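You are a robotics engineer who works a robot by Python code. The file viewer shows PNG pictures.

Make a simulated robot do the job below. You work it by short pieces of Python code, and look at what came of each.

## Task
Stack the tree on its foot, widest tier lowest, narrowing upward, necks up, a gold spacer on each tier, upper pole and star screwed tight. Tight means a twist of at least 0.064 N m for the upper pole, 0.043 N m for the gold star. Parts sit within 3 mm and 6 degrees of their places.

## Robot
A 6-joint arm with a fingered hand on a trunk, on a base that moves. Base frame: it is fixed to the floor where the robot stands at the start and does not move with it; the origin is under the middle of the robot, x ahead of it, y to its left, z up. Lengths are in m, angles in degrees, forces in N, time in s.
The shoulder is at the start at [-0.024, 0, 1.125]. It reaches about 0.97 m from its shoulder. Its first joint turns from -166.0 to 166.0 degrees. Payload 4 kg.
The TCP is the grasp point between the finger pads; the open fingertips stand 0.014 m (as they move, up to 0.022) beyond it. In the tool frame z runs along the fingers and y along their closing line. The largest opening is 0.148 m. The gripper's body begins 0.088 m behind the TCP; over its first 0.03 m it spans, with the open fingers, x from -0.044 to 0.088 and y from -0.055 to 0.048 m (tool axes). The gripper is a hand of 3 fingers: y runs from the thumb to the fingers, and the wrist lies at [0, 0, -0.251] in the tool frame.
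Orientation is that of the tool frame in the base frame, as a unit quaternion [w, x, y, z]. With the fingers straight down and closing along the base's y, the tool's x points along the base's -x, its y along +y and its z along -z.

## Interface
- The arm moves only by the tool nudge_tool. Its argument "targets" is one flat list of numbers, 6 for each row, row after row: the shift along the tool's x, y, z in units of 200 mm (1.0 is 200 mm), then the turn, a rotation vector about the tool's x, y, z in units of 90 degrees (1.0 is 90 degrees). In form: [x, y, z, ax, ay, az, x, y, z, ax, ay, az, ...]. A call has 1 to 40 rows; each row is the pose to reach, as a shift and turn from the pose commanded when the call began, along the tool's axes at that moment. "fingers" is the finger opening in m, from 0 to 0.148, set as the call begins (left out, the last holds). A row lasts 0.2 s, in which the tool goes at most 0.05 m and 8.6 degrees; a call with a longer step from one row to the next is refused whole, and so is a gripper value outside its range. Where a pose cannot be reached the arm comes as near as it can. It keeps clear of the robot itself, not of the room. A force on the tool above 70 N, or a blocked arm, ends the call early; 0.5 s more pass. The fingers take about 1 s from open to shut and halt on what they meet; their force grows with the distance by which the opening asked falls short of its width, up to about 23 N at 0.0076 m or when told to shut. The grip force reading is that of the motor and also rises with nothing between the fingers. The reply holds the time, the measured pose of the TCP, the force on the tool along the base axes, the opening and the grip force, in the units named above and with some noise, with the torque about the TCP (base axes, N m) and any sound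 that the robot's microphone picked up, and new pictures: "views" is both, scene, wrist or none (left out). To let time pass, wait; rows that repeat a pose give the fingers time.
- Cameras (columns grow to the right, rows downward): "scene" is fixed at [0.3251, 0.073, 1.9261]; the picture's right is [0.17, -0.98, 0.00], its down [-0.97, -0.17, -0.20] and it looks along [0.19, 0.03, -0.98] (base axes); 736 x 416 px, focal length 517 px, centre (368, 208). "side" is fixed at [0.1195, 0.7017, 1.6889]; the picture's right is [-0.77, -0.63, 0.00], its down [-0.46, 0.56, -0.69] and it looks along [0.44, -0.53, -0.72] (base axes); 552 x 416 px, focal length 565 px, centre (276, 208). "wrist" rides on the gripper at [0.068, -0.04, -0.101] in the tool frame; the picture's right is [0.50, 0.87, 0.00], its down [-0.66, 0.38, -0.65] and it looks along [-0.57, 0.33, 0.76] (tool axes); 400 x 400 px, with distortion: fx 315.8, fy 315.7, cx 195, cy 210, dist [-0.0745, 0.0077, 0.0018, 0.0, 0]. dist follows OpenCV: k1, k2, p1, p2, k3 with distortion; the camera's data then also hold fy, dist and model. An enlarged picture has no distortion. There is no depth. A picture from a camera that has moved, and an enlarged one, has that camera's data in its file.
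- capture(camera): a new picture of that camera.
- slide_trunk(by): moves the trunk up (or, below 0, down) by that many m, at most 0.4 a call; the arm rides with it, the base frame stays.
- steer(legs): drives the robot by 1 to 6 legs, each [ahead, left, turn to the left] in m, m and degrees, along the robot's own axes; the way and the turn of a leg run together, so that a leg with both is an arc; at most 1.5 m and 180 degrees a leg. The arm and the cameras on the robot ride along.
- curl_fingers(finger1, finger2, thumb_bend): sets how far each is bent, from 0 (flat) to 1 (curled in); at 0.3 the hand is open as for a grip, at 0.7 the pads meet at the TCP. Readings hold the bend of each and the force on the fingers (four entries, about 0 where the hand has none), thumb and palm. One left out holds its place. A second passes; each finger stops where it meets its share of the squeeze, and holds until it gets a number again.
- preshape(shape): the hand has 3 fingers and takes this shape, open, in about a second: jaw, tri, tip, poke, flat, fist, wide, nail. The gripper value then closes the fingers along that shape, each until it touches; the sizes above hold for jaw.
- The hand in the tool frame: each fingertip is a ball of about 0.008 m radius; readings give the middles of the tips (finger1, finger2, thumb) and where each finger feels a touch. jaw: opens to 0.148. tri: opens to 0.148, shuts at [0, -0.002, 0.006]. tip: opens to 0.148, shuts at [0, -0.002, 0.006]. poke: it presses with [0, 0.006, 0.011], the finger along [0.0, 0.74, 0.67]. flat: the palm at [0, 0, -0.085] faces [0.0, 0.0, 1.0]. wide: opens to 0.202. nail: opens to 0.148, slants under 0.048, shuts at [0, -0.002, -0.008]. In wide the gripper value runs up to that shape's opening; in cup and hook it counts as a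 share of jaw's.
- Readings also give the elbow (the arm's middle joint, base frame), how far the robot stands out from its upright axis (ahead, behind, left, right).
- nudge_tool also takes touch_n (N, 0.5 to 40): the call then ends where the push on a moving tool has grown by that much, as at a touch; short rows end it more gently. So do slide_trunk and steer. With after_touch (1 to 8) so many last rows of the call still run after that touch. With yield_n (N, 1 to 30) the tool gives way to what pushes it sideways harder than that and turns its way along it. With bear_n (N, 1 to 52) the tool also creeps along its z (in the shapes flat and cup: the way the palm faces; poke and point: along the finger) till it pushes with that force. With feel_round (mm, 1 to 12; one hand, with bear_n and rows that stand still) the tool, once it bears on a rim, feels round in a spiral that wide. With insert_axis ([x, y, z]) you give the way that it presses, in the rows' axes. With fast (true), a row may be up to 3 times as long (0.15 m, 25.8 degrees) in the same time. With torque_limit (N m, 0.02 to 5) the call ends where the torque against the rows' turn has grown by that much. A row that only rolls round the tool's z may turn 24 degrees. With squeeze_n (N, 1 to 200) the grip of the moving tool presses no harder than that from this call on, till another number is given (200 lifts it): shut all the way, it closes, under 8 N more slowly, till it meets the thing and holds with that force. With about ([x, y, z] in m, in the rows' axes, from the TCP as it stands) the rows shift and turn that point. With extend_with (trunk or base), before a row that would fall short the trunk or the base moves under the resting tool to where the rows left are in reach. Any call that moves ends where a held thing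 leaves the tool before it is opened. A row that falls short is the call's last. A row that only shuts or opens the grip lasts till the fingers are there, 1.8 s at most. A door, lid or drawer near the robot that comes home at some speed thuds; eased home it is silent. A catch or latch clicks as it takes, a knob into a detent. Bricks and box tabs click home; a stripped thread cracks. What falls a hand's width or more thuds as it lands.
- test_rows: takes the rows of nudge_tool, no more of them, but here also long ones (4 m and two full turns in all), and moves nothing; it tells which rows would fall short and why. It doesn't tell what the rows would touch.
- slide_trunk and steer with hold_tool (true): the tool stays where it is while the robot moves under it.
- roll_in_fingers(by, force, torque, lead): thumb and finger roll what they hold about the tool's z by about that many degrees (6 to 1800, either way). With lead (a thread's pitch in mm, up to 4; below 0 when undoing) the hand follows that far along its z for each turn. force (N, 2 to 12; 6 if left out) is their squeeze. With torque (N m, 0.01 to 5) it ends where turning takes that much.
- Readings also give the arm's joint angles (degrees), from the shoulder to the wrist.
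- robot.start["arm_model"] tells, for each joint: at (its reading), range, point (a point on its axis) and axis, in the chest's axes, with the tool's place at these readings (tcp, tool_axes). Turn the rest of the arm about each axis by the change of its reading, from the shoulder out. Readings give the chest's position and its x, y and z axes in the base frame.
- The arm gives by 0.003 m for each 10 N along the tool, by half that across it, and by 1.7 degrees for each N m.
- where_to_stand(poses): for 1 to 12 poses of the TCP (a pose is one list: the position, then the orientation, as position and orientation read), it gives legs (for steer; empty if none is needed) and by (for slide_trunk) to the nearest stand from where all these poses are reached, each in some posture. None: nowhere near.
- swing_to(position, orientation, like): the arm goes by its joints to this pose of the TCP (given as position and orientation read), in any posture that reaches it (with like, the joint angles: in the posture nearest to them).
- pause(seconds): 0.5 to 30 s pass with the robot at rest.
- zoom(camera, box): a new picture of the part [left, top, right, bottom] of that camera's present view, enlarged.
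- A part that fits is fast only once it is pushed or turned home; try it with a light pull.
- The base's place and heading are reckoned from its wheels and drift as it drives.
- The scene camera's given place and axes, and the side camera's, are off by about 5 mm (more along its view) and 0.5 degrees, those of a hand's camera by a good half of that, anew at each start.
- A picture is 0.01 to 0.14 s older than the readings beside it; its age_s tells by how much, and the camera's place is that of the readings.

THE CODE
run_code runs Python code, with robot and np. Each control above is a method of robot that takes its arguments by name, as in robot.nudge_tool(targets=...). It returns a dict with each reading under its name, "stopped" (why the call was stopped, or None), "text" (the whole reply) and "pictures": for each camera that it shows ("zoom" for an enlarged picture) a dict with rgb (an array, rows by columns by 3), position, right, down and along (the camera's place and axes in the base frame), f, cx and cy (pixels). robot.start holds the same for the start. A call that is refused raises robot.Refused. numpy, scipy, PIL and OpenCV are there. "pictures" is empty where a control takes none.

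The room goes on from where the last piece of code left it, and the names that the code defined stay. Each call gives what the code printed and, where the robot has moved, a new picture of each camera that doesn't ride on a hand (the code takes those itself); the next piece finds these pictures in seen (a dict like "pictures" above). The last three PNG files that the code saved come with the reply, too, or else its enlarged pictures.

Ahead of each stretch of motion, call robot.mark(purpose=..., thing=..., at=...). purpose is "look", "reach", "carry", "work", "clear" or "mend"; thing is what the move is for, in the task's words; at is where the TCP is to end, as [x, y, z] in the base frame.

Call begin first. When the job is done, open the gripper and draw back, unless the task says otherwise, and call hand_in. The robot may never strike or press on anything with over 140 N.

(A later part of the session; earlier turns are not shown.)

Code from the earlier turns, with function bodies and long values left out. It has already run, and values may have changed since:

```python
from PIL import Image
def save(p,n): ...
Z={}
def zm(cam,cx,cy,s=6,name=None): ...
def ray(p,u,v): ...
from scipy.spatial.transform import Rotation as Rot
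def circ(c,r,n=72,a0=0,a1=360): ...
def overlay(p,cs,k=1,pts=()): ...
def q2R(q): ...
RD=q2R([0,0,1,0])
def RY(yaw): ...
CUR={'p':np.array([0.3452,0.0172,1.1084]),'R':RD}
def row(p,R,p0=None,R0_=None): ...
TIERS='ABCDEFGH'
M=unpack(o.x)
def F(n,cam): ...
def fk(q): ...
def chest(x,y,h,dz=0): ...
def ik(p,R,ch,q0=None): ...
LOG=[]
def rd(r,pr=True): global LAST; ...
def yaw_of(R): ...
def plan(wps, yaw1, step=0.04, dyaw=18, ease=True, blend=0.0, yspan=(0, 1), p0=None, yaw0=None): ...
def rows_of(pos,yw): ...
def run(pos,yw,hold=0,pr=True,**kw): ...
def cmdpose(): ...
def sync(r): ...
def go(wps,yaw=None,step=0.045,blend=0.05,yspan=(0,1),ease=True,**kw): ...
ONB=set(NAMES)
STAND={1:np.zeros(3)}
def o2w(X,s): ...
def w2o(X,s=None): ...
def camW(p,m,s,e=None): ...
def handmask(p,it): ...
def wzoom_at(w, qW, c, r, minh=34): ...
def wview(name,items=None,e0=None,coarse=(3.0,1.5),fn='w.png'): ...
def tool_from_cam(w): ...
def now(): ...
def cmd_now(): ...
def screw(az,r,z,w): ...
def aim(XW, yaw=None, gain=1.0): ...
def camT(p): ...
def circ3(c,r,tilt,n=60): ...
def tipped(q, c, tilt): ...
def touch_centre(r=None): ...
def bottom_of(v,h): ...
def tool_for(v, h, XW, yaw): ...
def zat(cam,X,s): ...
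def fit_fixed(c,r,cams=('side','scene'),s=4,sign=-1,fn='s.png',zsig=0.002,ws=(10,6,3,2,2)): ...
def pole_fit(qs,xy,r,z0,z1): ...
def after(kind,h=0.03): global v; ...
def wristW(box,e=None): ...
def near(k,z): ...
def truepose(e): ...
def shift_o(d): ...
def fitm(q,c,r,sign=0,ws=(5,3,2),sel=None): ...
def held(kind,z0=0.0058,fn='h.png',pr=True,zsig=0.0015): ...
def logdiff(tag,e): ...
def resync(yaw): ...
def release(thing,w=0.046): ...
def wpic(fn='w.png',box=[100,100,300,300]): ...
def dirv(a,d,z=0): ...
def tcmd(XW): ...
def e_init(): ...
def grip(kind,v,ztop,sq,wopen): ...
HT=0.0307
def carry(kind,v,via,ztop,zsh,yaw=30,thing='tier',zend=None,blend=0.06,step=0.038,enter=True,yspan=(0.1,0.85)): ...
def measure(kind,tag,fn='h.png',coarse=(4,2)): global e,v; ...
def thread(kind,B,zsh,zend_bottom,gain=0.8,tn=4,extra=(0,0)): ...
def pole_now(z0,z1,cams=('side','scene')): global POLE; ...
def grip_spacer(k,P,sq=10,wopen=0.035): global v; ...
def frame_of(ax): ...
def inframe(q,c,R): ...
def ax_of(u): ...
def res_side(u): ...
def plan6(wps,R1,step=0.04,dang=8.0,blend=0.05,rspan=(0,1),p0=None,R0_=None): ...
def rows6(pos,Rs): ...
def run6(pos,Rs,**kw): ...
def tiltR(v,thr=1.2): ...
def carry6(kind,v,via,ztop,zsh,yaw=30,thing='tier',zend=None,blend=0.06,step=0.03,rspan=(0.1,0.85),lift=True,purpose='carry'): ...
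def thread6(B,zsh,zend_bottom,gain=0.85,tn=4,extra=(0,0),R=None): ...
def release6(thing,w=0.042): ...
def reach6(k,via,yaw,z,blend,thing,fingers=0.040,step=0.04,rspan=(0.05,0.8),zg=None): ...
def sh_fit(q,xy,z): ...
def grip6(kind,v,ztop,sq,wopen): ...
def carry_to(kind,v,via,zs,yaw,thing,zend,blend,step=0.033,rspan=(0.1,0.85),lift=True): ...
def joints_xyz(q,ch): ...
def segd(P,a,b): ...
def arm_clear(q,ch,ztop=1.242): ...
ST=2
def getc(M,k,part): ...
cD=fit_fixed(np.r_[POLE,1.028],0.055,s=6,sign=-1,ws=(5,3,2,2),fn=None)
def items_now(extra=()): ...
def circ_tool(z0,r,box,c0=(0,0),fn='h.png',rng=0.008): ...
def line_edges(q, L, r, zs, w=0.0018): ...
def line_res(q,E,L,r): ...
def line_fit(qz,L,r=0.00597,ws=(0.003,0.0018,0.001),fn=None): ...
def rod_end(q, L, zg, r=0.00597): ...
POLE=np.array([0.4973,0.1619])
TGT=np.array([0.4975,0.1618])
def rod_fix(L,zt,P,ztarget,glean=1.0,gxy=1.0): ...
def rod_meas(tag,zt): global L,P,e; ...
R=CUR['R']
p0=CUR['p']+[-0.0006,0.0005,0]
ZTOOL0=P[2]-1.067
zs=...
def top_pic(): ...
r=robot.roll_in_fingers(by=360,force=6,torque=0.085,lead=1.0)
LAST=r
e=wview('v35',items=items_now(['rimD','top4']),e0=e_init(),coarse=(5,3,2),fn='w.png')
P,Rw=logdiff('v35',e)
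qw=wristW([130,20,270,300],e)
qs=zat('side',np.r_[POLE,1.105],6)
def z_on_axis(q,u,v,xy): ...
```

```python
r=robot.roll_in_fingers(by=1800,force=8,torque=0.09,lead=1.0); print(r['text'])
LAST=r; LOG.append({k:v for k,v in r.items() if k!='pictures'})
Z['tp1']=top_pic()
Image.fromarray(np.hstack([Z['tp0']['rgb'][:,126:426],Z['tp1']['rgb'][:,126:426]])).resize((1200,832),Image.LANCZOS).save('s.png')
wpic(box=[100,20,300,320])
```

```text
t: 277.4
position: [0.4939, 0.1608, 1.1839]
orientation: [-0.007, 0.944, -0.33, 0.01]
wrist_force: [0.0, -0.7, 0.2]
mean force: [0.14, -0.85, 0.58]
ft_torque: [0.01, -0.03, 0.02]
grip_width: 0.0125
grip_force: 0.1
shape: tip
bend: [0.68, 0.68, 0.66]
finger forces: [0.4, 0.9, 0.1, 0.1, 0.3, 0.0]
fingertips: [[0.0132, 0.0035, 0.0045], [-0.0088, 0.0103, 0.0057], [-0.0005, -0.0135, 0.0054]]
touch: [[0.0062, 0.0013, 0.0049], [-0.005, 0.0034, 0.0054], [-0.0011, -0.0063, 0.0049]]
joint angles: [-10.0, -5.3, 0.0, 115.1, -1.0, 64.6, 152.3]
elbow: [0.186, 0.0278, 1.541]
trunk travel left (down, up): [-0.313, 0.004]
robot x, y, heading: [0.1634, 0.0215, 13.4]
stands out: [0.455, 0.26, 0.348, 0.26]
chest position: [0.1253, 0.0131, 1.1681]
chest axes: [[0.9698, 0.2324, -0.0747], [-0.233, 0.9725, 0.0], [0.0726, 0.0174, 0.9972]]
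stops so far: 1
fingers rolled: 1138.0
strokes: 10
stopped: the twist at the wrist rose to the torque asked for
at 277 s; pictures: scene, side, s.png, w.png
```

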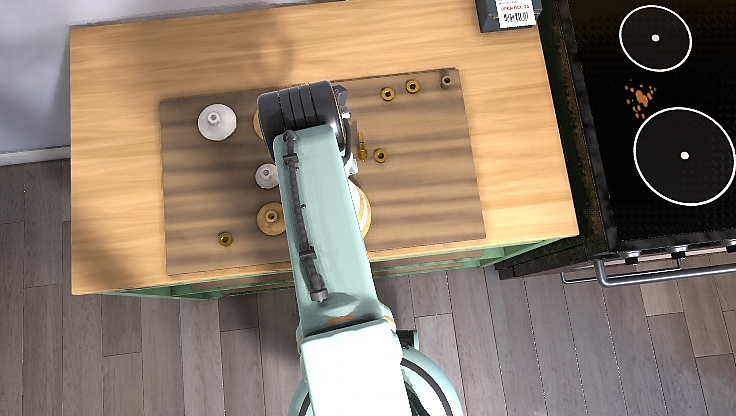

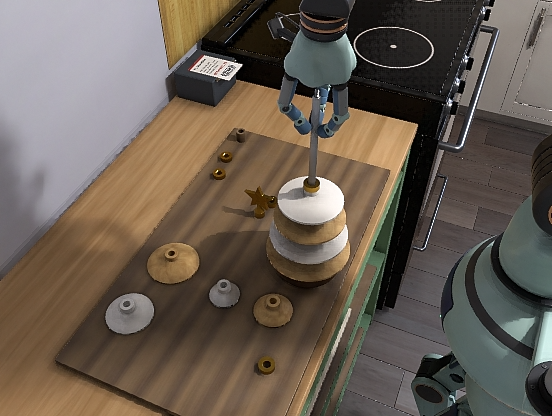

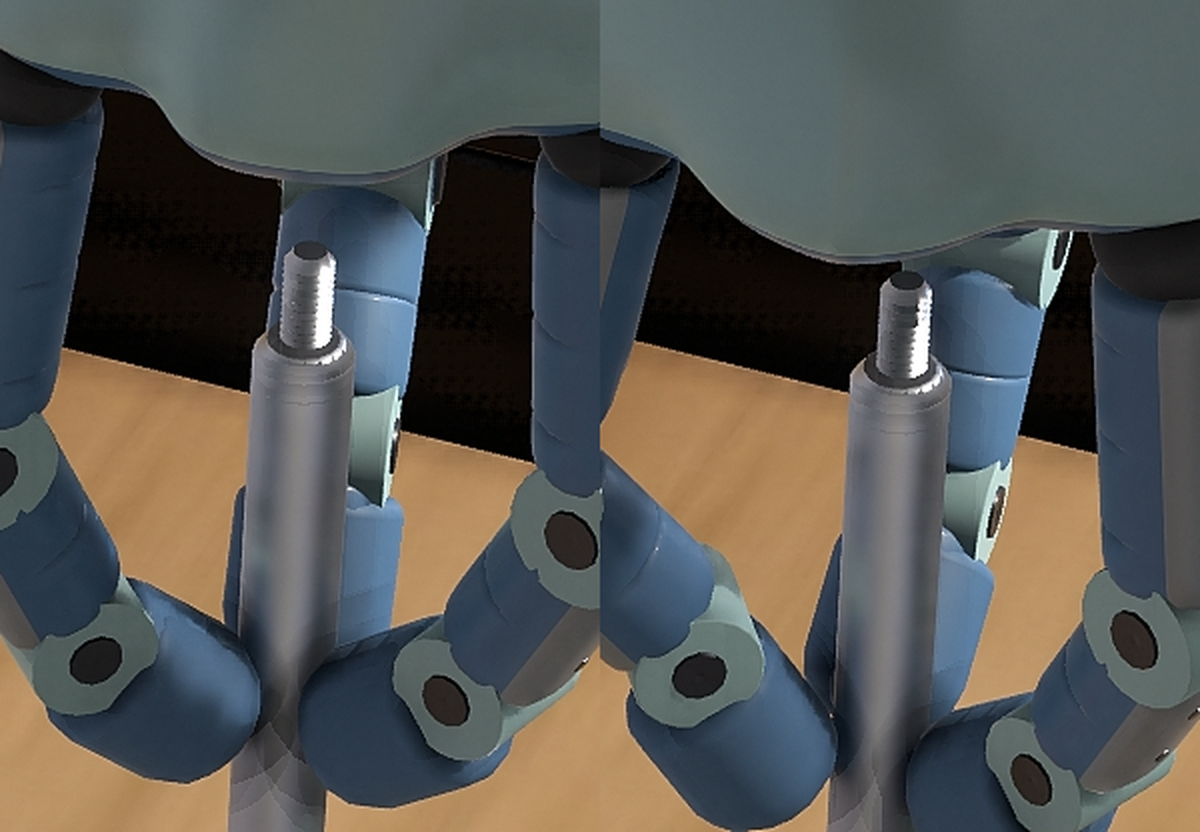

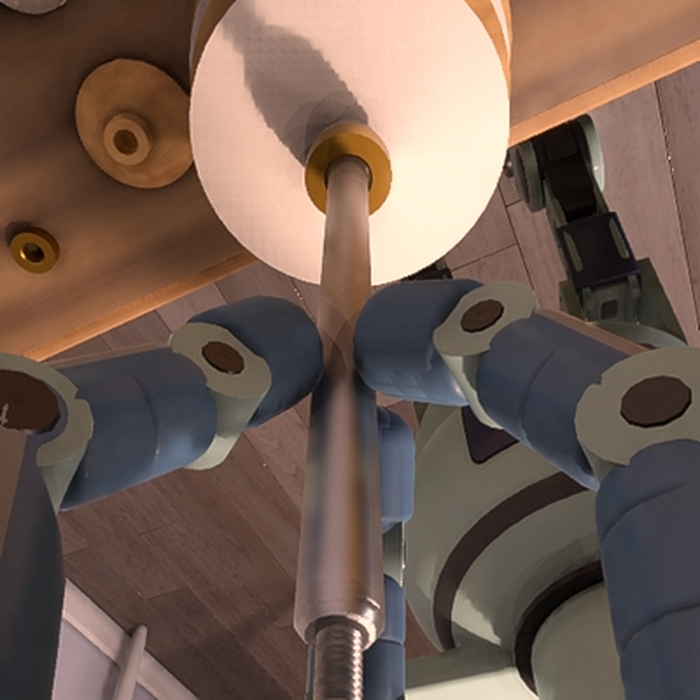

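```python
CUR['R']=q2R(LAST['orientation']); CUR['p']=np.array(LAST['position']); CUR['p']=cmd_now(); y0=yaw_of(CUR['R'])-360; CUR['yaw']=y0
print('cmd',CUR['p'],(CUR['R']*RD.inv()).as_euler('zyx',degrees=True),y0)
def spin(y0,y1,dy=22,tilt_out=True,p1=None,**kw):
    # turn about the tool's own axis
    n=max(1,int(np.ceil(abs(y1-y0)/dy))); R0_=CUR['R']; p0=CUR['p'].copy(); p1=p0 if p1 is None else p1
    Rs=[R0_*Rot.from_rotvec([0,0,-np.radians((y1-y0)*(i+1)/n)]) for i in range(n)]
    T=[]
    for i in range(n): T+=list(R0_.inv().apply((p1-p0)*(i+1)/n)/0.2)+[0,0,-(y1-y0)*(i+1)/n/90]
    r=robot.nudge_tool(targets=[float(x) for x in T],**kw)
    if r['stopped'] or 'bear_n' in kw:
        CUR['R']=q2R(r['orientation']); CUR['p']=np.array(r['position']); rd(r,False); CUR['p']=cmd_now()
        y=yaw_of(CUR['R']); CUR['yaw']=y+360*round(((y0+y1)/2-y)/360)
    else: CUR.update(p=np.array(p1),R=Rs[-1],yaw=y1)
    return rd(r)
robot.mark(purpose='work',thing='upper pole',at=[float(x) for x in CUR['p']])
r=run6([CUR['p']],[CUR['R']],fingers=0.022); CUR['yaw']=y0
r=spin(y0,y0+88)
r=run6([CUR['p']]*3,[CUR['R']]*3,fingers=0.0,squeeze_n=14); CUR['yaw']=y0+88
print({k:r[k] for k in('finger forces','fingertips','touch') if k in r})
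r=spin(y0+88,y0+88-45,dy=3,torque_limit=0.085)
print(r['text']); print('turned',y0+88-CUR['yaw'])
Z['tp2']=top_pic()
Image.fromarray(np.hstack([Z['tp1']['rgb'][:,126:426],Z['tp2']['rgb'][:,126:426]])).resize((1200,832),Image.LANCZOS).save('s.png')
```

```text
cmd [0.4935 0.1619 1.1846] [141.4676  -1.3463   0.3791] -218.53237563103272
t 278.3 p [0.4939 0.161  1.1839] yaw/tilt [141.47  -1.35   0.38] cmd [0.4935 0.1619 1.1846] F [1.3, 0.8, -0.7] T [0.01, -0.02, -0.02] w 0.0206 gf 0.1  
t 279.5 p [0.4937 0.1612 1.1839] yaw/tilt [-130.2    -1.14    0.53] cmd [0.4935 0.1619 1.1846] F [-0.8, 0.0, 0.5] T [-0.02, -0.01, -0.01] w 0.0205 gf 0.1  
t 280.8 p [0.4923 0.1622 1.1826] yaw/tilt [-130.45   -1.14    0.53] cmd [0.4935 0.1619 1.1846] F [-1.8, 0.6, -0.6] T [0.04, -0.01, 0.01] w 0.0066 gf 13.5  
{'finger forces': [11.9, 12.3, 0.0, 0.0, 12.8, 0.1], 'fingertips': [[0.0101, 0.0054, 0.0066], [-0.0104, 0.0059, 0.0063], [0.0001, -0.0117, 0.0058]], 'touch': [[0.0044, 0.0036, 0.0063], [-0.0062, 0.0031, 0.006], [-0.0001, -0.0052, 0.0056]]}
t 283.6 p [0.492  0.1624 1.1824] yaw/tilt [-156.57   -1.3     0.5 ] cmd [0.4934 0.1625 1.1836] F [-0.4, -0.5, 0.2] T [-0.02, 0.03, 0.13] w 0.0067 gf 13.5 STOP stopped in row 10: the torque grew by the amount asked; the commanded pose is now the measured one
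t: 283.6
position: [0.492, 0.1624, 1.1824]
orientation: [-0.002, 0.979, 0.203, 0.012]
wrist_force: [-0.4, -0.5, 0.2]
ft_torque: [-0.02, 0.03, 0.13]
grip_width: 0.0067
grip_force: 13.5
shape: tip
bend: [0.69, 0.69, 0.68]
finger forces: [14.0, 14.3, 0.1, 0.0, 13.2, 0.0]
fingertips: [[0.0112, 0.0031, 0.006], [-0.0093, 0.0071, 0.0054], [-0.0003, -0.0103, 0.0056]]
touch: [[0.0062, 0.0033, 0.0058], [-0.0051, 0.0037, 0.0056], [0.0003, -0.0046, 0.0055]]
joint angles: [-10.1, -5.3, 0.0, 115.3, -1.0, 64.3, 90.4]
elbow: [0.186, 0.0278, 1.541]
joints allow a turn about the tool's z of: [80.0, -260.0]
trunk travel left (down, up): [-0.313, 0.004]
robot x, y, heading: [0.1634, 0.0215, 13.4]
stands out: [0.438, 0.26, 0.348, 0.26]
chest position: [0.1253, 0.0132, 1.1681]
chest axes: [[0.9698, 0.2324, -0.0747], [-0.233, 0.9725, 0.0], [0.0726, 0.0174, 0.9972]]
stops so far: 1
stopped in row 10: the torque grew by the amount asked; the commanded pose is now the measured one
turned 26.03285844934149
at 284 s; pictures: scene, side, s.png
```

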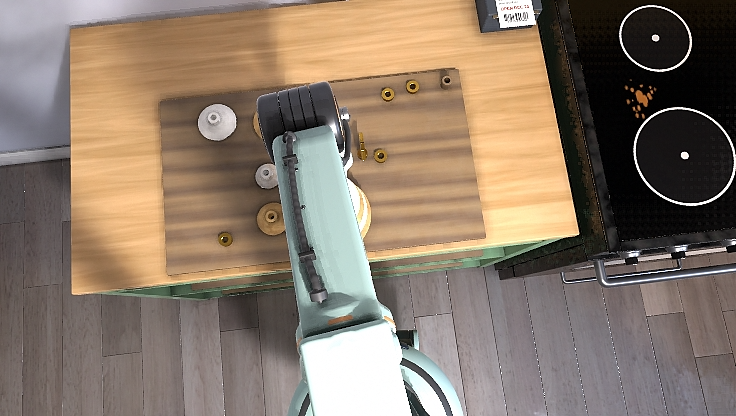

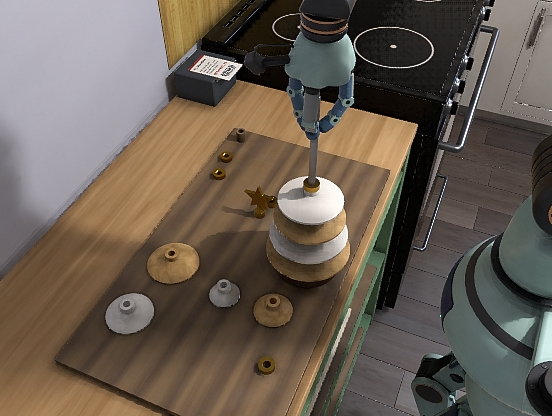

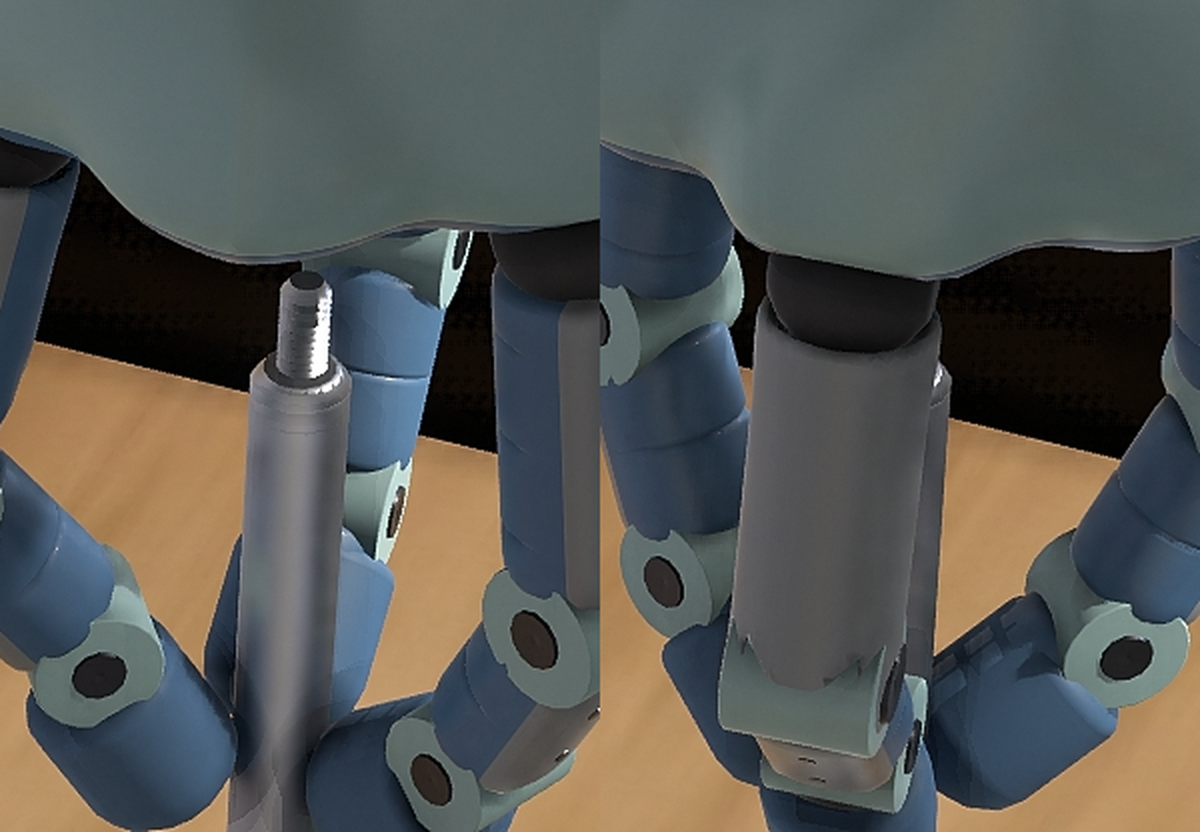

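```python
Z2STUD=1.2435; Z2SH=1.2311; NT=4
def tree_d(X):
    # distance of points from the tree
    X=np.atleast_2d(X); rr=np.hypot(X[:,0]-POLE[0],X[:,1]-POLE[1]); z=X[:,2]
    prof=[(0.058,0.8614),(0.058,0.878)]+[(0.006,zz) for zz in np.linspace(0.9,Z2SH,60)]+[(0.003,Z2STUD)]
    for i,k in enumerate(TIERS[:NT]):
        zb=0.9011+0.041*i; R_=M['r'][k]
        prof+=[(R_*(1-u)+0.012*u,zb+0.004+0.018*u) for u in np.linspace(0,1,8)]+[(R_,zb),(0.0135,zb+0.031),(0.0135,zb+0.041)]
    pr=np.array(prof); return np.hypot(np.maximum(rr[:,None]-pr[:,0],0),z[:,None]-pr[:,1]).min(1)
def hand_spheres(w):
    rt=w/2+0.008; S=[]
    for az in(30,150,-90):
        pts=[(rt,0.006,0.0095),(rt+0.0155,-0.0086,0.0115),(0.0533+0.55*(rt-0.026),-0.0405,0.0135),(0.038,-0.08,0.012)]
        for a,b in zip(pts[:-1],pts[1:]):
            for u in(0,.33,.66,1):
                r_,z_,s_=[a[i]*(1-u)+b[i]*u for i in range(3)]; S.append((*screw(az,r_,z_,0),s_))
    for az in range(0,360,30):
        for r_,z_,s_ in((0.034,-0.101,0.016),(0.028,-0.125,0.016),(0.018,-0.15,0.016)): S.append((*screw(az,r_,z_,0),s_))
    S+=[(0,0,-0.101,0.016),(0,0,-0.19,0.04),(0,0,-0.22,0.048),(0,0,-0.251,0.055),(0.076,-0.044,-0.112,0.022),(0.055,-0.032,-0.122,0.013)]
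    return np.array(S)
STARP=None
def check(pos,Rs,w=0.04,star=True,held_r=0):
    ch=(np.array(LAST['chest position']),np.array(LAST['chest axes']).T); q=np.array(LAST['joint angles']); S=hand_spheres(w); out=[]
    pp=[CUR['p']]+list(pos); RR=[CUR['R']]+list(Rs)
    for i in range(len(pos)):
        q,er=ik(pos[i],Rs[i],ch,q); a=min(arm_clear(q,ch,Z2STUD)); hs=[];ss=[]
        for u in(0.5,1):
            p=pp[i]*(1-u)+pp[i+1]*u; R=RR[i]*Rot.from_rotvec((RR[i].inv()*RR[i+1]).as_rotvec()*u)
            X=o2w(p+R.apply(S[:,:3]),STAND[ST]); hs.append((tree_d(X)-S[:,3]).min())
            if held_r: hs.append(tree_d(o2w(p+R.apply(np.vstack([circ([0,0,0.035],held_r,24),circ([0,0,0.035],held_r*.6,16)])),STAND[ST])).min())
            ss.append((np.linalg.norm(X[:,None]-STARP[None],axis=2).min(1)-S[:,3]).min() if star and STARP is not None else 1)
        out.append((a,min(hs),min(ss),q[6]))
    out=np.array(out); print('arm',np.round(out[:,0]*1000).astype(int),'\nhand',np.round(out[:,1]*1000).astype(int),'\nstar',np.round(out[:,2].min()*1000),'q7',np.round(out[[0,-1],3]))
    return out
def yaw_path(wps,yaw1,step=0.04,blend=0.05,yspan=(0,1),dyaw=8.2,p0=None):
    # upright path; any lean of the tool is taken out in the first rows
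    y0=CUR['yaw']; pos,yw=plan(wps,y0+(yaw1-y0)*8.3/dyaw,step=step,blend=blend,yspan=yspan,p0=p0); yw=y0+(yw-y0)*dyaw/8.3
    lean=(CUR['R']*RY(y0).inv()).as_rotvec()
    return list(pos),[Rot.from_rotvec(lean*max(0,1-(i+1)/6))*RY(y) for i,y in enumerate(yw)]
r=release6('upper pole',0.042); CUR['yaw']=-156.6
T=tcmd(np.r_[M['xy']['E'],0.906]); p0=CUR['p'].copy()
pos,Rs=yaw_path([[p0[0],p0[1],1.29],[0.60,0.27,1.285],[T[0],T[1],1.12],T],30,step=0.04,blend=[0.025,0.07,0.08],yspan=(0,0.92),dyaw=8.2)
print(len(pos)); o=check(pos,Rs)
```

```text
t 284.8 p [0.4919 0.1623 1.1826] yaw/tilt [-156.57   -1.32    0.39] cmd [0.4934 0.1625 1.1836] F [-0.1, 0.7, 0.7] T [-0.03, -0.02, 0.0] w 0.042 gf 0.0  
['stops so far: 1']
32
arm [152 164 178 193 210 228 244 249 250 252 252 248 240 228 216 202 189 176 163 150 138 127 116 106  96  87  78  70  62  56  50  46] 
hand [ 11  12  12  12  12  17  26  32  40  55  71  85  96 107 114 120 127 139 150 145 142 139 136 134 122 110 103  99  95  92  92  89] 
star 1000.0 q7 [ 87. -89.]
at 285 s; pictures: scene, side
```

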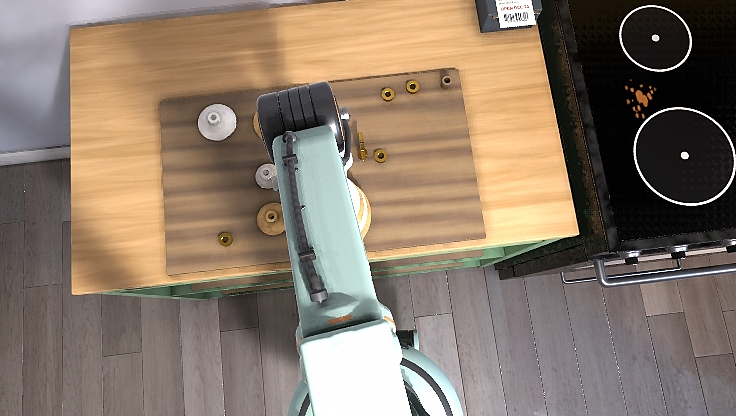

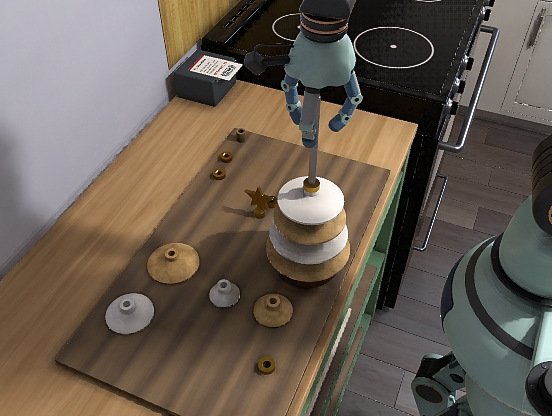

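```python
def rows6(pos,Rs):
    out=[]; prev=np.zeros(3)
    for p,R in zip(pos,Rs):
        x=np.array(row(p,R)); rv=x[3:]*90; a=np.linalg.norm(rv)
        if a>1e-6:
            alt=rv/a*(a-360)
            if np.linalg.norm(alt-prev)<np.linalg.norm(rv-prev): rv=alt
        prev=rv; out+=list(x[:3])+list(rv/90)
    return [float(x) for x in out]
def doit(pos,Rs,yaw,**kw):
    txt=robot.test_rows(targets=rows6(pos,Rs))['text']; assert txt.startswith('every'),txt
    r=run6(pos,Rs,**kw); CUR['yaw']=yaw; return r
pos,Rs=yaw_path([[p0[0],p0[1],1.29],[0.60,0.27,1.285],[T[0],T[1],1.12],T],30,step=0.04,blend=[0.025,0.07,0.08],yspan=(0,0.97),dyaw=8.3)
robot.mark(purpose='reach',thing='fifth tier',at=[float(T[0]),float(T[1]),0.896])
r=doit(pos,Rs,30,fingers=0.040)
v=held('E',z0=0.014,zsig=0.003)
zm('side',300,165,2.2,'s'); zm('scene',325,195,4,'s2')
```

```text
t 291.2 p [0.6828 0.3253 0.9044] yaw/tilt [29.66  0.02 -0.36] cmd [0.6806 0.326  0.9065] F [0.4, 0.2, -0.7] T [-0.02, 0.0, 0.01] w 0.0401 gf 0.1  
held E top mm [ 0.3526  0.67   13.001 ] tilt [-0.29  -0.317] inl 0.83 [75, 56, 68]
at 291 s; pictures: scene, side, h.png, s.png, s2.png
```

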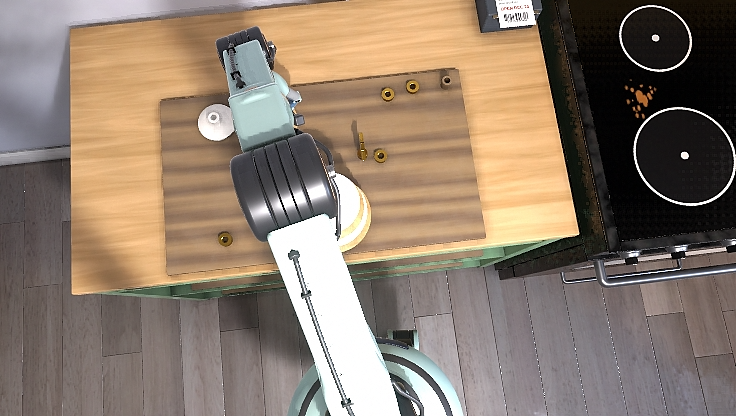

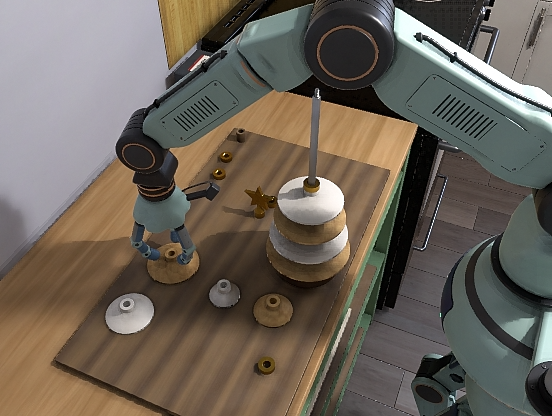

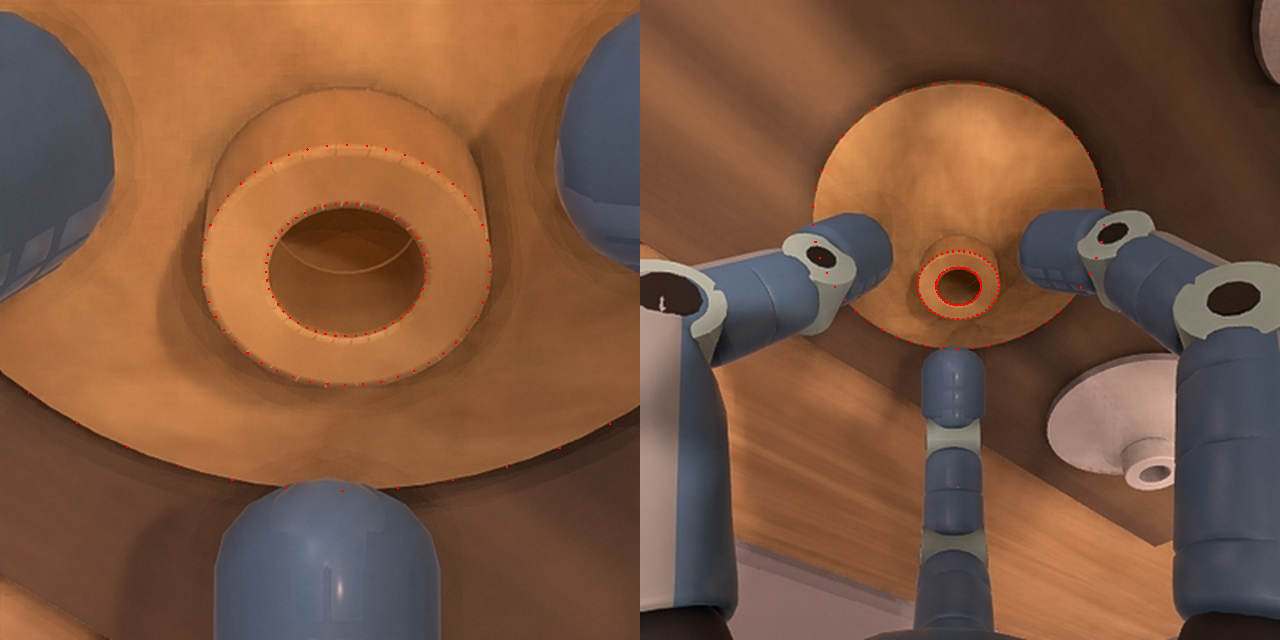

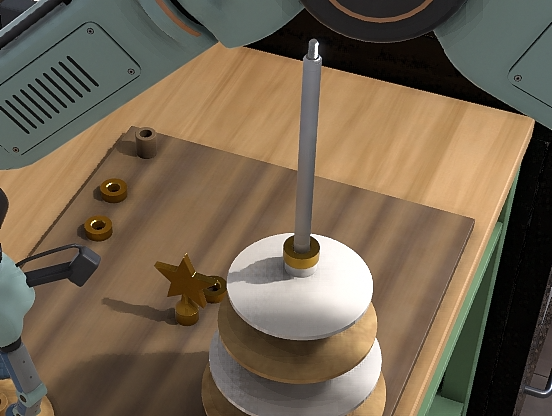

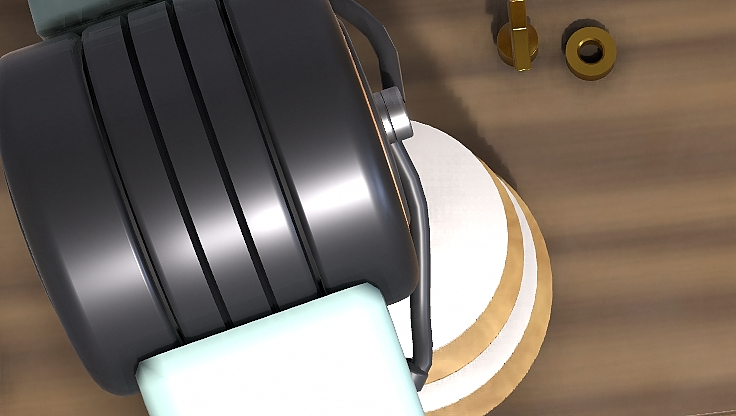

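```python
v=grip6('E',v,0.0039,12,0.034)
cD2=fit_fixed(np.r_[POLE,1.0283],0.055,s=6,sign=-1,ws=(5,3,2,2),fn=None); print(cD)
def stud_side(fn=None):
    q=zat('side',np.r_[POLE,1.225],6); im=q['rgb'].astype(float)
    if fn: Image.fromarray(overlay(q,[(np.r_[POLE,Z2STUD],0.002),(np.r_[POLE,Z2SH-0.0013],0.006)],2)).save(fn)
    E=line_edges(q,[POLE[0],POLE[1],0,0,1.2],0.00597,np.linspace(1.17,1.225,30)); r_=line_res(q,E,[POLE[0],POLE[1],0,0,1.2],0.00597); print('side offset mm',np.round(np.median(r_[E[:,2]>0]),2),np.round(np.median(r_[E[:,2]<0]),2))
stud_side('s.png')
```

```text
t 292.0 p [0.681  0.3245 0.8968] yaw/tilt [29.66 -0.09 -0.33] cmd [0.68   0.3265 0.8979] F [0.3, -1.0, 0.0] T [-0.01, -0.01, -0.01] w 0.0331 gf 0.1  
held E top mm [-0.5239 -0.634   4.607 ] tilt [-0.0159  0.1099] inl 0.79 [73, 82, 61]
t 293.5 p [0.6819 0.3246 0.897 ] yaw/tilt [29.66  0.02 -0.36] cmd [0.6805 0.3263 0.8972] F [1.3, 0.3, 0.0] T [0.01, 0.0, 0.01] w 0.0175 gf 8.7  
{'finger forces': [8.2, 7.4, 0.0, 0.0, 7.7, 0.1], 'fingertips': [[0.0149, 0.009, 0.0066], [-0.0147, 0.0086, 0.0059], [-0.0008, -0.0149, 0.0061]], 'touch': [[0.011, 0.0063, 0.0056], [-0.0093, 0.0074, 0.006], [0.0006, -0.0093, 0.006]], 'mean force': [0.13, 0.08, -0.25]}
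held E top mm [0.3838 1.3087 4.0886] tilt [-0.0685 -0.0774] inl 0.87 [41, 84, 62]
fixed fit [0.4972 0.1618 1.0282] [104, 49]
[0.497  0.1618 1.0283]
side offset mm -0.0 0.18
at 294 s; pictures: scene, side, h.png, s.png
```

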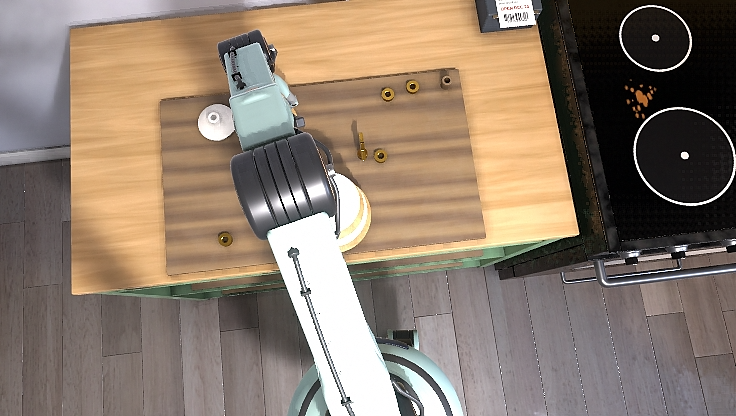

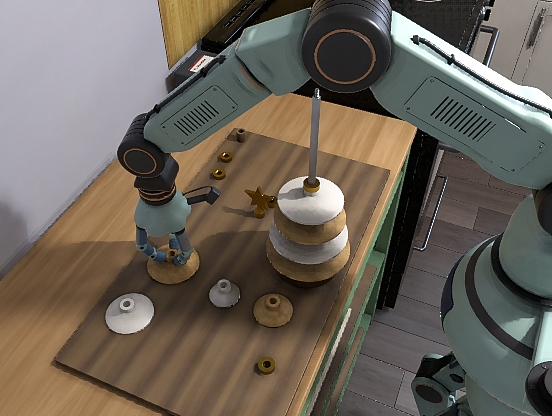

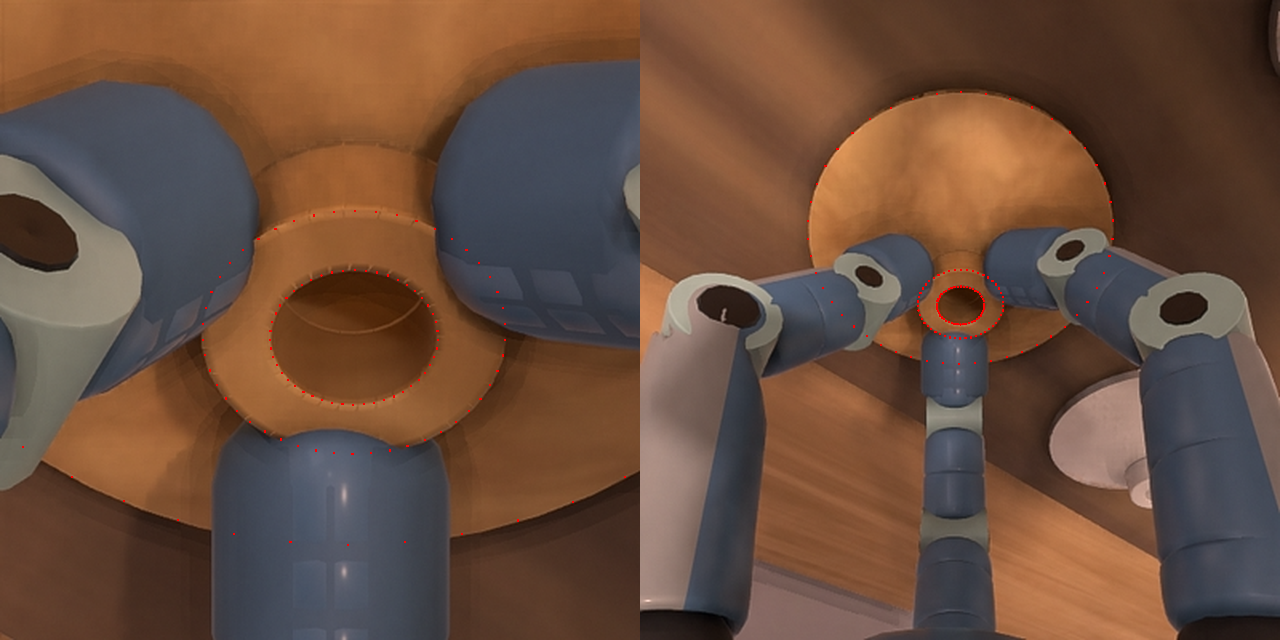

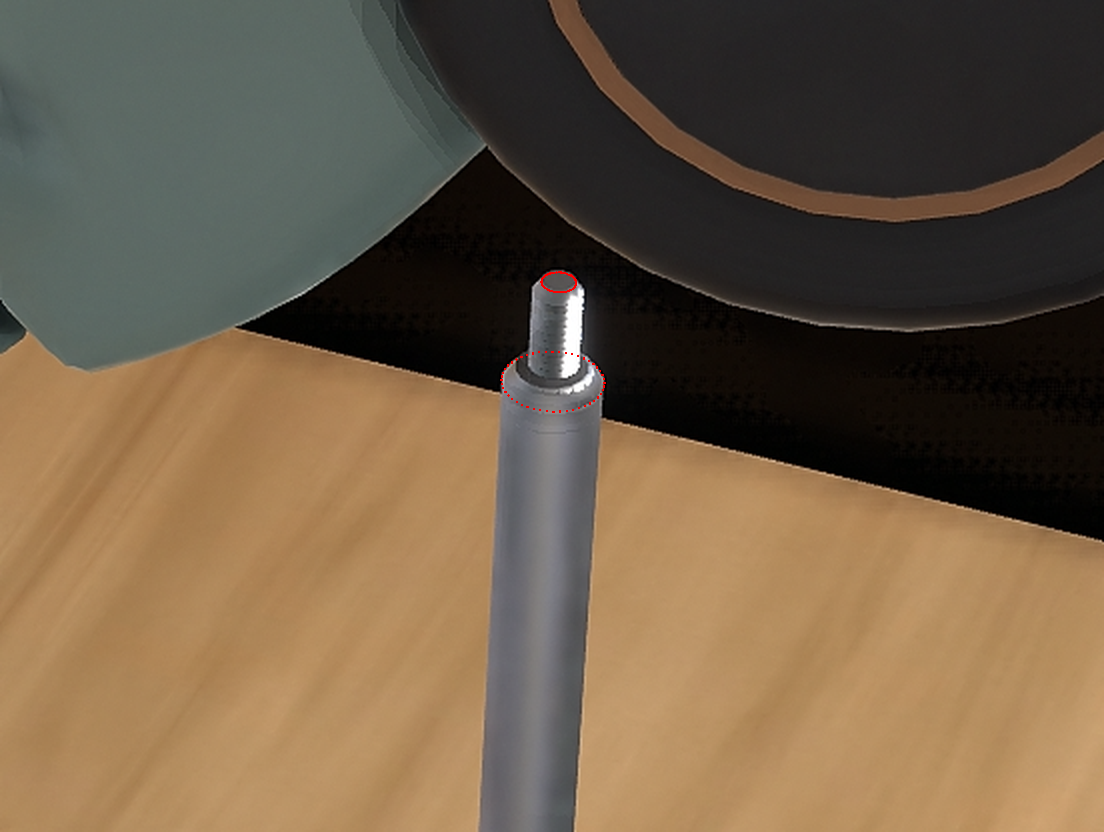

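```python
TB=np.array([-0.0007,0.0005,-0.0005])
def carry_top(kind,v,via,yaw,thing,zend,blend,step=0.033,yspan=(0.1,0.85),dry=False,zs=None,w=0.018):
    h=HT if len(kind)==1 else 0.010
    R1=RY(yaw); Tt=lambda z:w2o(np.r_[POLE,z]-TB)-R1.apply(bottom_of(v,h))
    zs=zs or [Z2STUD+0.012,Z2STUD+0.006,Z2STUD+0.002,Z2STUD-0.002,Z2STUD-0.006,Z2SH+0.003]
    T=Tt(zs[0]); p0=CUR['p'].copy(); pre=[p0+[0,0,0.004],p0+[0,0,0.012]]
    pos,Rs=yaw_path(via(p0,T)+[T],yaw,step=step,blend=blend,yspan=yspan,p0=pre[-1])
    pos=pre+pos+[Tt(z) for z in zs[1:]]; Rs=[CUR['R']]*2+Rs+[R1]*(len(zs)-1); n=len(pos)-len(zs)+1
    o=check(pos[:n],Rs[:n],w=w,held_r=M['r'][kind] if len(kind)==1 else 0.0135); print('rows',len(pos))
    if dry: return o
    assert o[:,0].min()>0.012 and o[:,1].min()>0.002 and o[:,2].min()>0.001
    robot.mark(purpose='carry',thing=thing,at=[float(T[0]),float(T[1]),float(zend)])
    r=doit(pos,Rs,yaw); ONB.discard(kind); return r
def measure2(kind,tag,extra,fn='h.png'):
    global v,e
    h=HT if len(kind)==1 else 0.010
    v=held(kind,z0=v[2],fn=fn); pn,_=now(); e0=np.r_[CUR['p']+TB-pn,np.radians([-0.04,0.05,0.08])]
    e=wview(tag,items=items_now(extra),e0=e0,fn=None,coarse=(4,2)); P,Rw=logdiff(tag,e)
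    B=P+Rw.apply(bottom_of(v,h)); print('bottom',B,'err mm',np.round((B[:2]-POLE)*1000,2))
    B2=o2w(CUR['p'],STAND[ST])+TB+CUR['R'].apply(bottom_of(v,h)); print('by command',B2,np.round((B2[:2]-POLE)*1000,2)); return B
if v[2]<0.0048:
    r=carry_top('E',v,lambda p0,T:[p0+[-0.005,-0.005,0.16],np.r_[T[:2]+dirv(41,0.12)[:2],T[2]+0.005],T+[0,0,0.014]],30,'fifth tier',1.162,[0.07,0.06,0.014])
    if not r['stopped']:
        B=measure2('E','v36',[]); c=fit_fixed(np.r_[POLE,B[2]+0.004],0.048,sign=-1,zsig=0.001,s=5)
```

```text
arm [ 43  47  53  61  71  83  95 107 120 134 148 163 180 197 215 233 248 258 261 262 262 261 249] 
hand [ 87  89  91  92  95 102 113 128 125 115 102  92  87  88  97  82  63  43  26  23  24  27  27] 
star 1000.0 q7 [-89. -97.]
rows 28
t 299.4 p [0.4946 0.1599 1.2695] yaw/tilt [29.66  0.02 -0.36] cmd [0.4946 0.1601 1.2694] F [-0.2, 0.8, -0.5] T [0.0, 0.02, 0.0] w 0.0186 gf 9.0  
held E top mm [0.6381 1.6939 4.5105] tilt [1.6908 0.5754] inl 0.79 [28, 90, 47]
v36 e mm [-0.4281  0.429  -1.6745] deg [-0.0374  0.1533  0.0742] ['s5t43', 's7t48']
v36 true-cmd mm [-0.9  -0.66 -0.52] now-cmd [-0.11 -1.08  1.31] read-cmd [-0.02 -0.24  0.11] chest [0.1253, 0.0132, 1.1681]
bottom [0.4968 0.1599 1.2337] err mm [-0.5  -2.05]
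by command [0.497  0.1611 1.2337] [-0.25 -0.79]
fixed fit [0.4966 0.1604 1.2381] [38, 17]
at 299 s; pictures: scene, side, h.png, s.png
```

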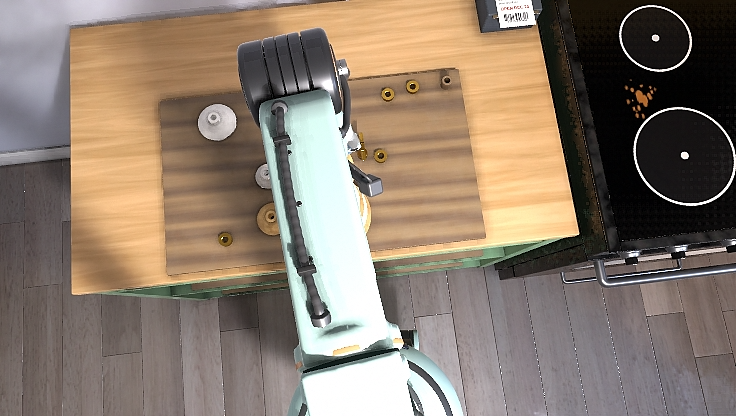

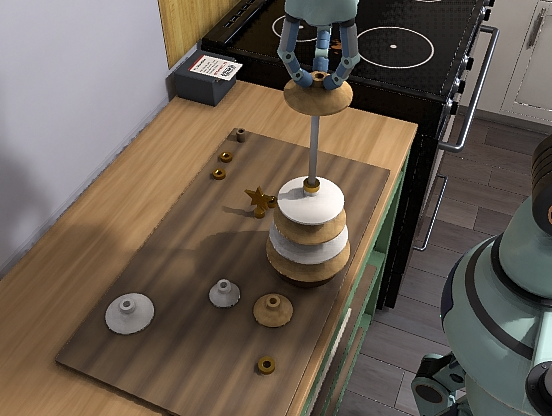

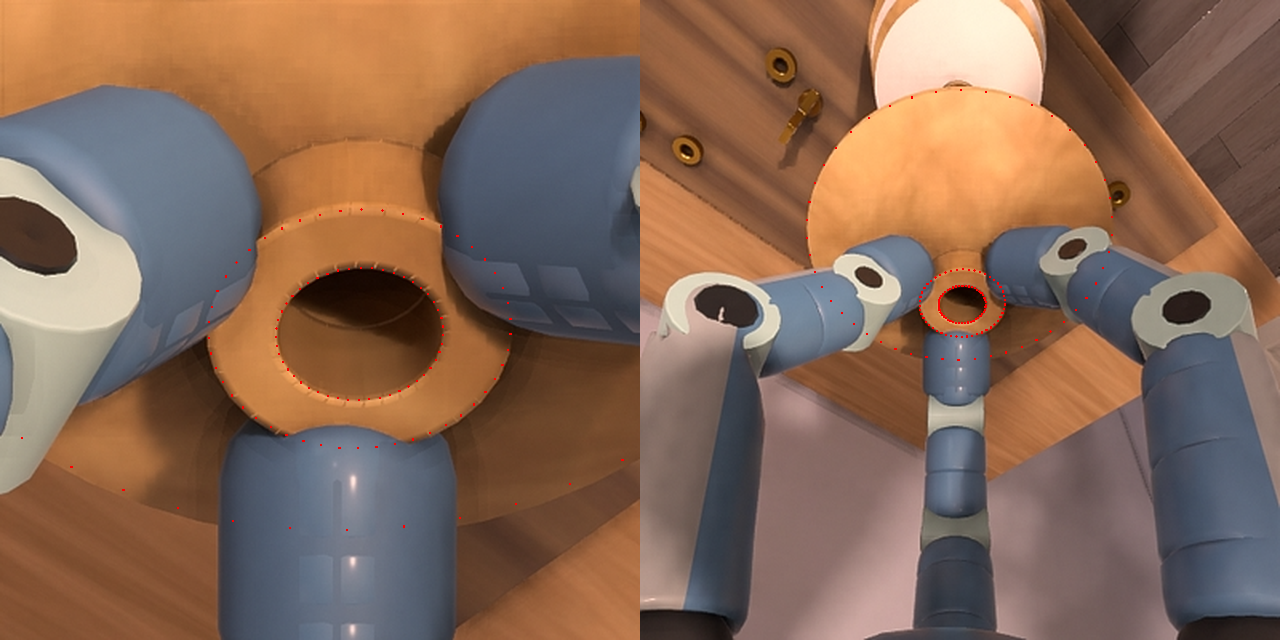

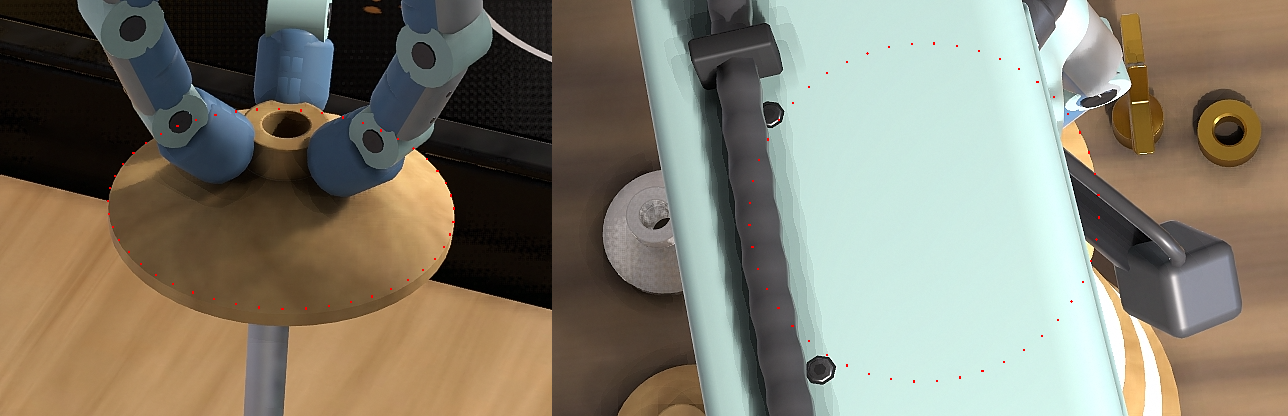

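```python
B=np.array([0.4968,0.1602,1.2337])
r=thread6(B,Z2SH,1.1268,gain=0.8,tn=3.5); CUR['yaw']=30
B=measure2('E','v37',[]); zm('side',314,130,3,'s')
```

```text
t 304.9 p [0.4941 0.162  1.1633] yaw/tilt [29.66 -0.09 -0.33] cmd [0.495  0.1615 1.1625] F [0.3, 0.1, -0.5] T [0.02, -0.01, 0.03] w 0.0189 gf 8.8  
held E top mm [0.7653 0.5977 3.275 ] tilt [-0.9715 -0.7749] inl 0.91 [43, 51, 44]
v37 e mm [-0.8798  0.3881 -0.2834] deg [-0.0525  0.0457  0.1153] ['s2t22', 's5t46']
v37 true-cmd mm [-1.3  -0.49  0.4 ] now-cmd [-0.21 -0.86  0.77] read-cmd [-0.91  0.49  0.81] chest [0.1254, 0.0131, 1.1681]
bottom [0.4971 0.162  1.1289] err mm [-0.15  0.09]
by command [0.4978 0.1631 1.128 ] [0.5  1.15]
at 305 s; pictures: scene, side, h.png, s.png
```

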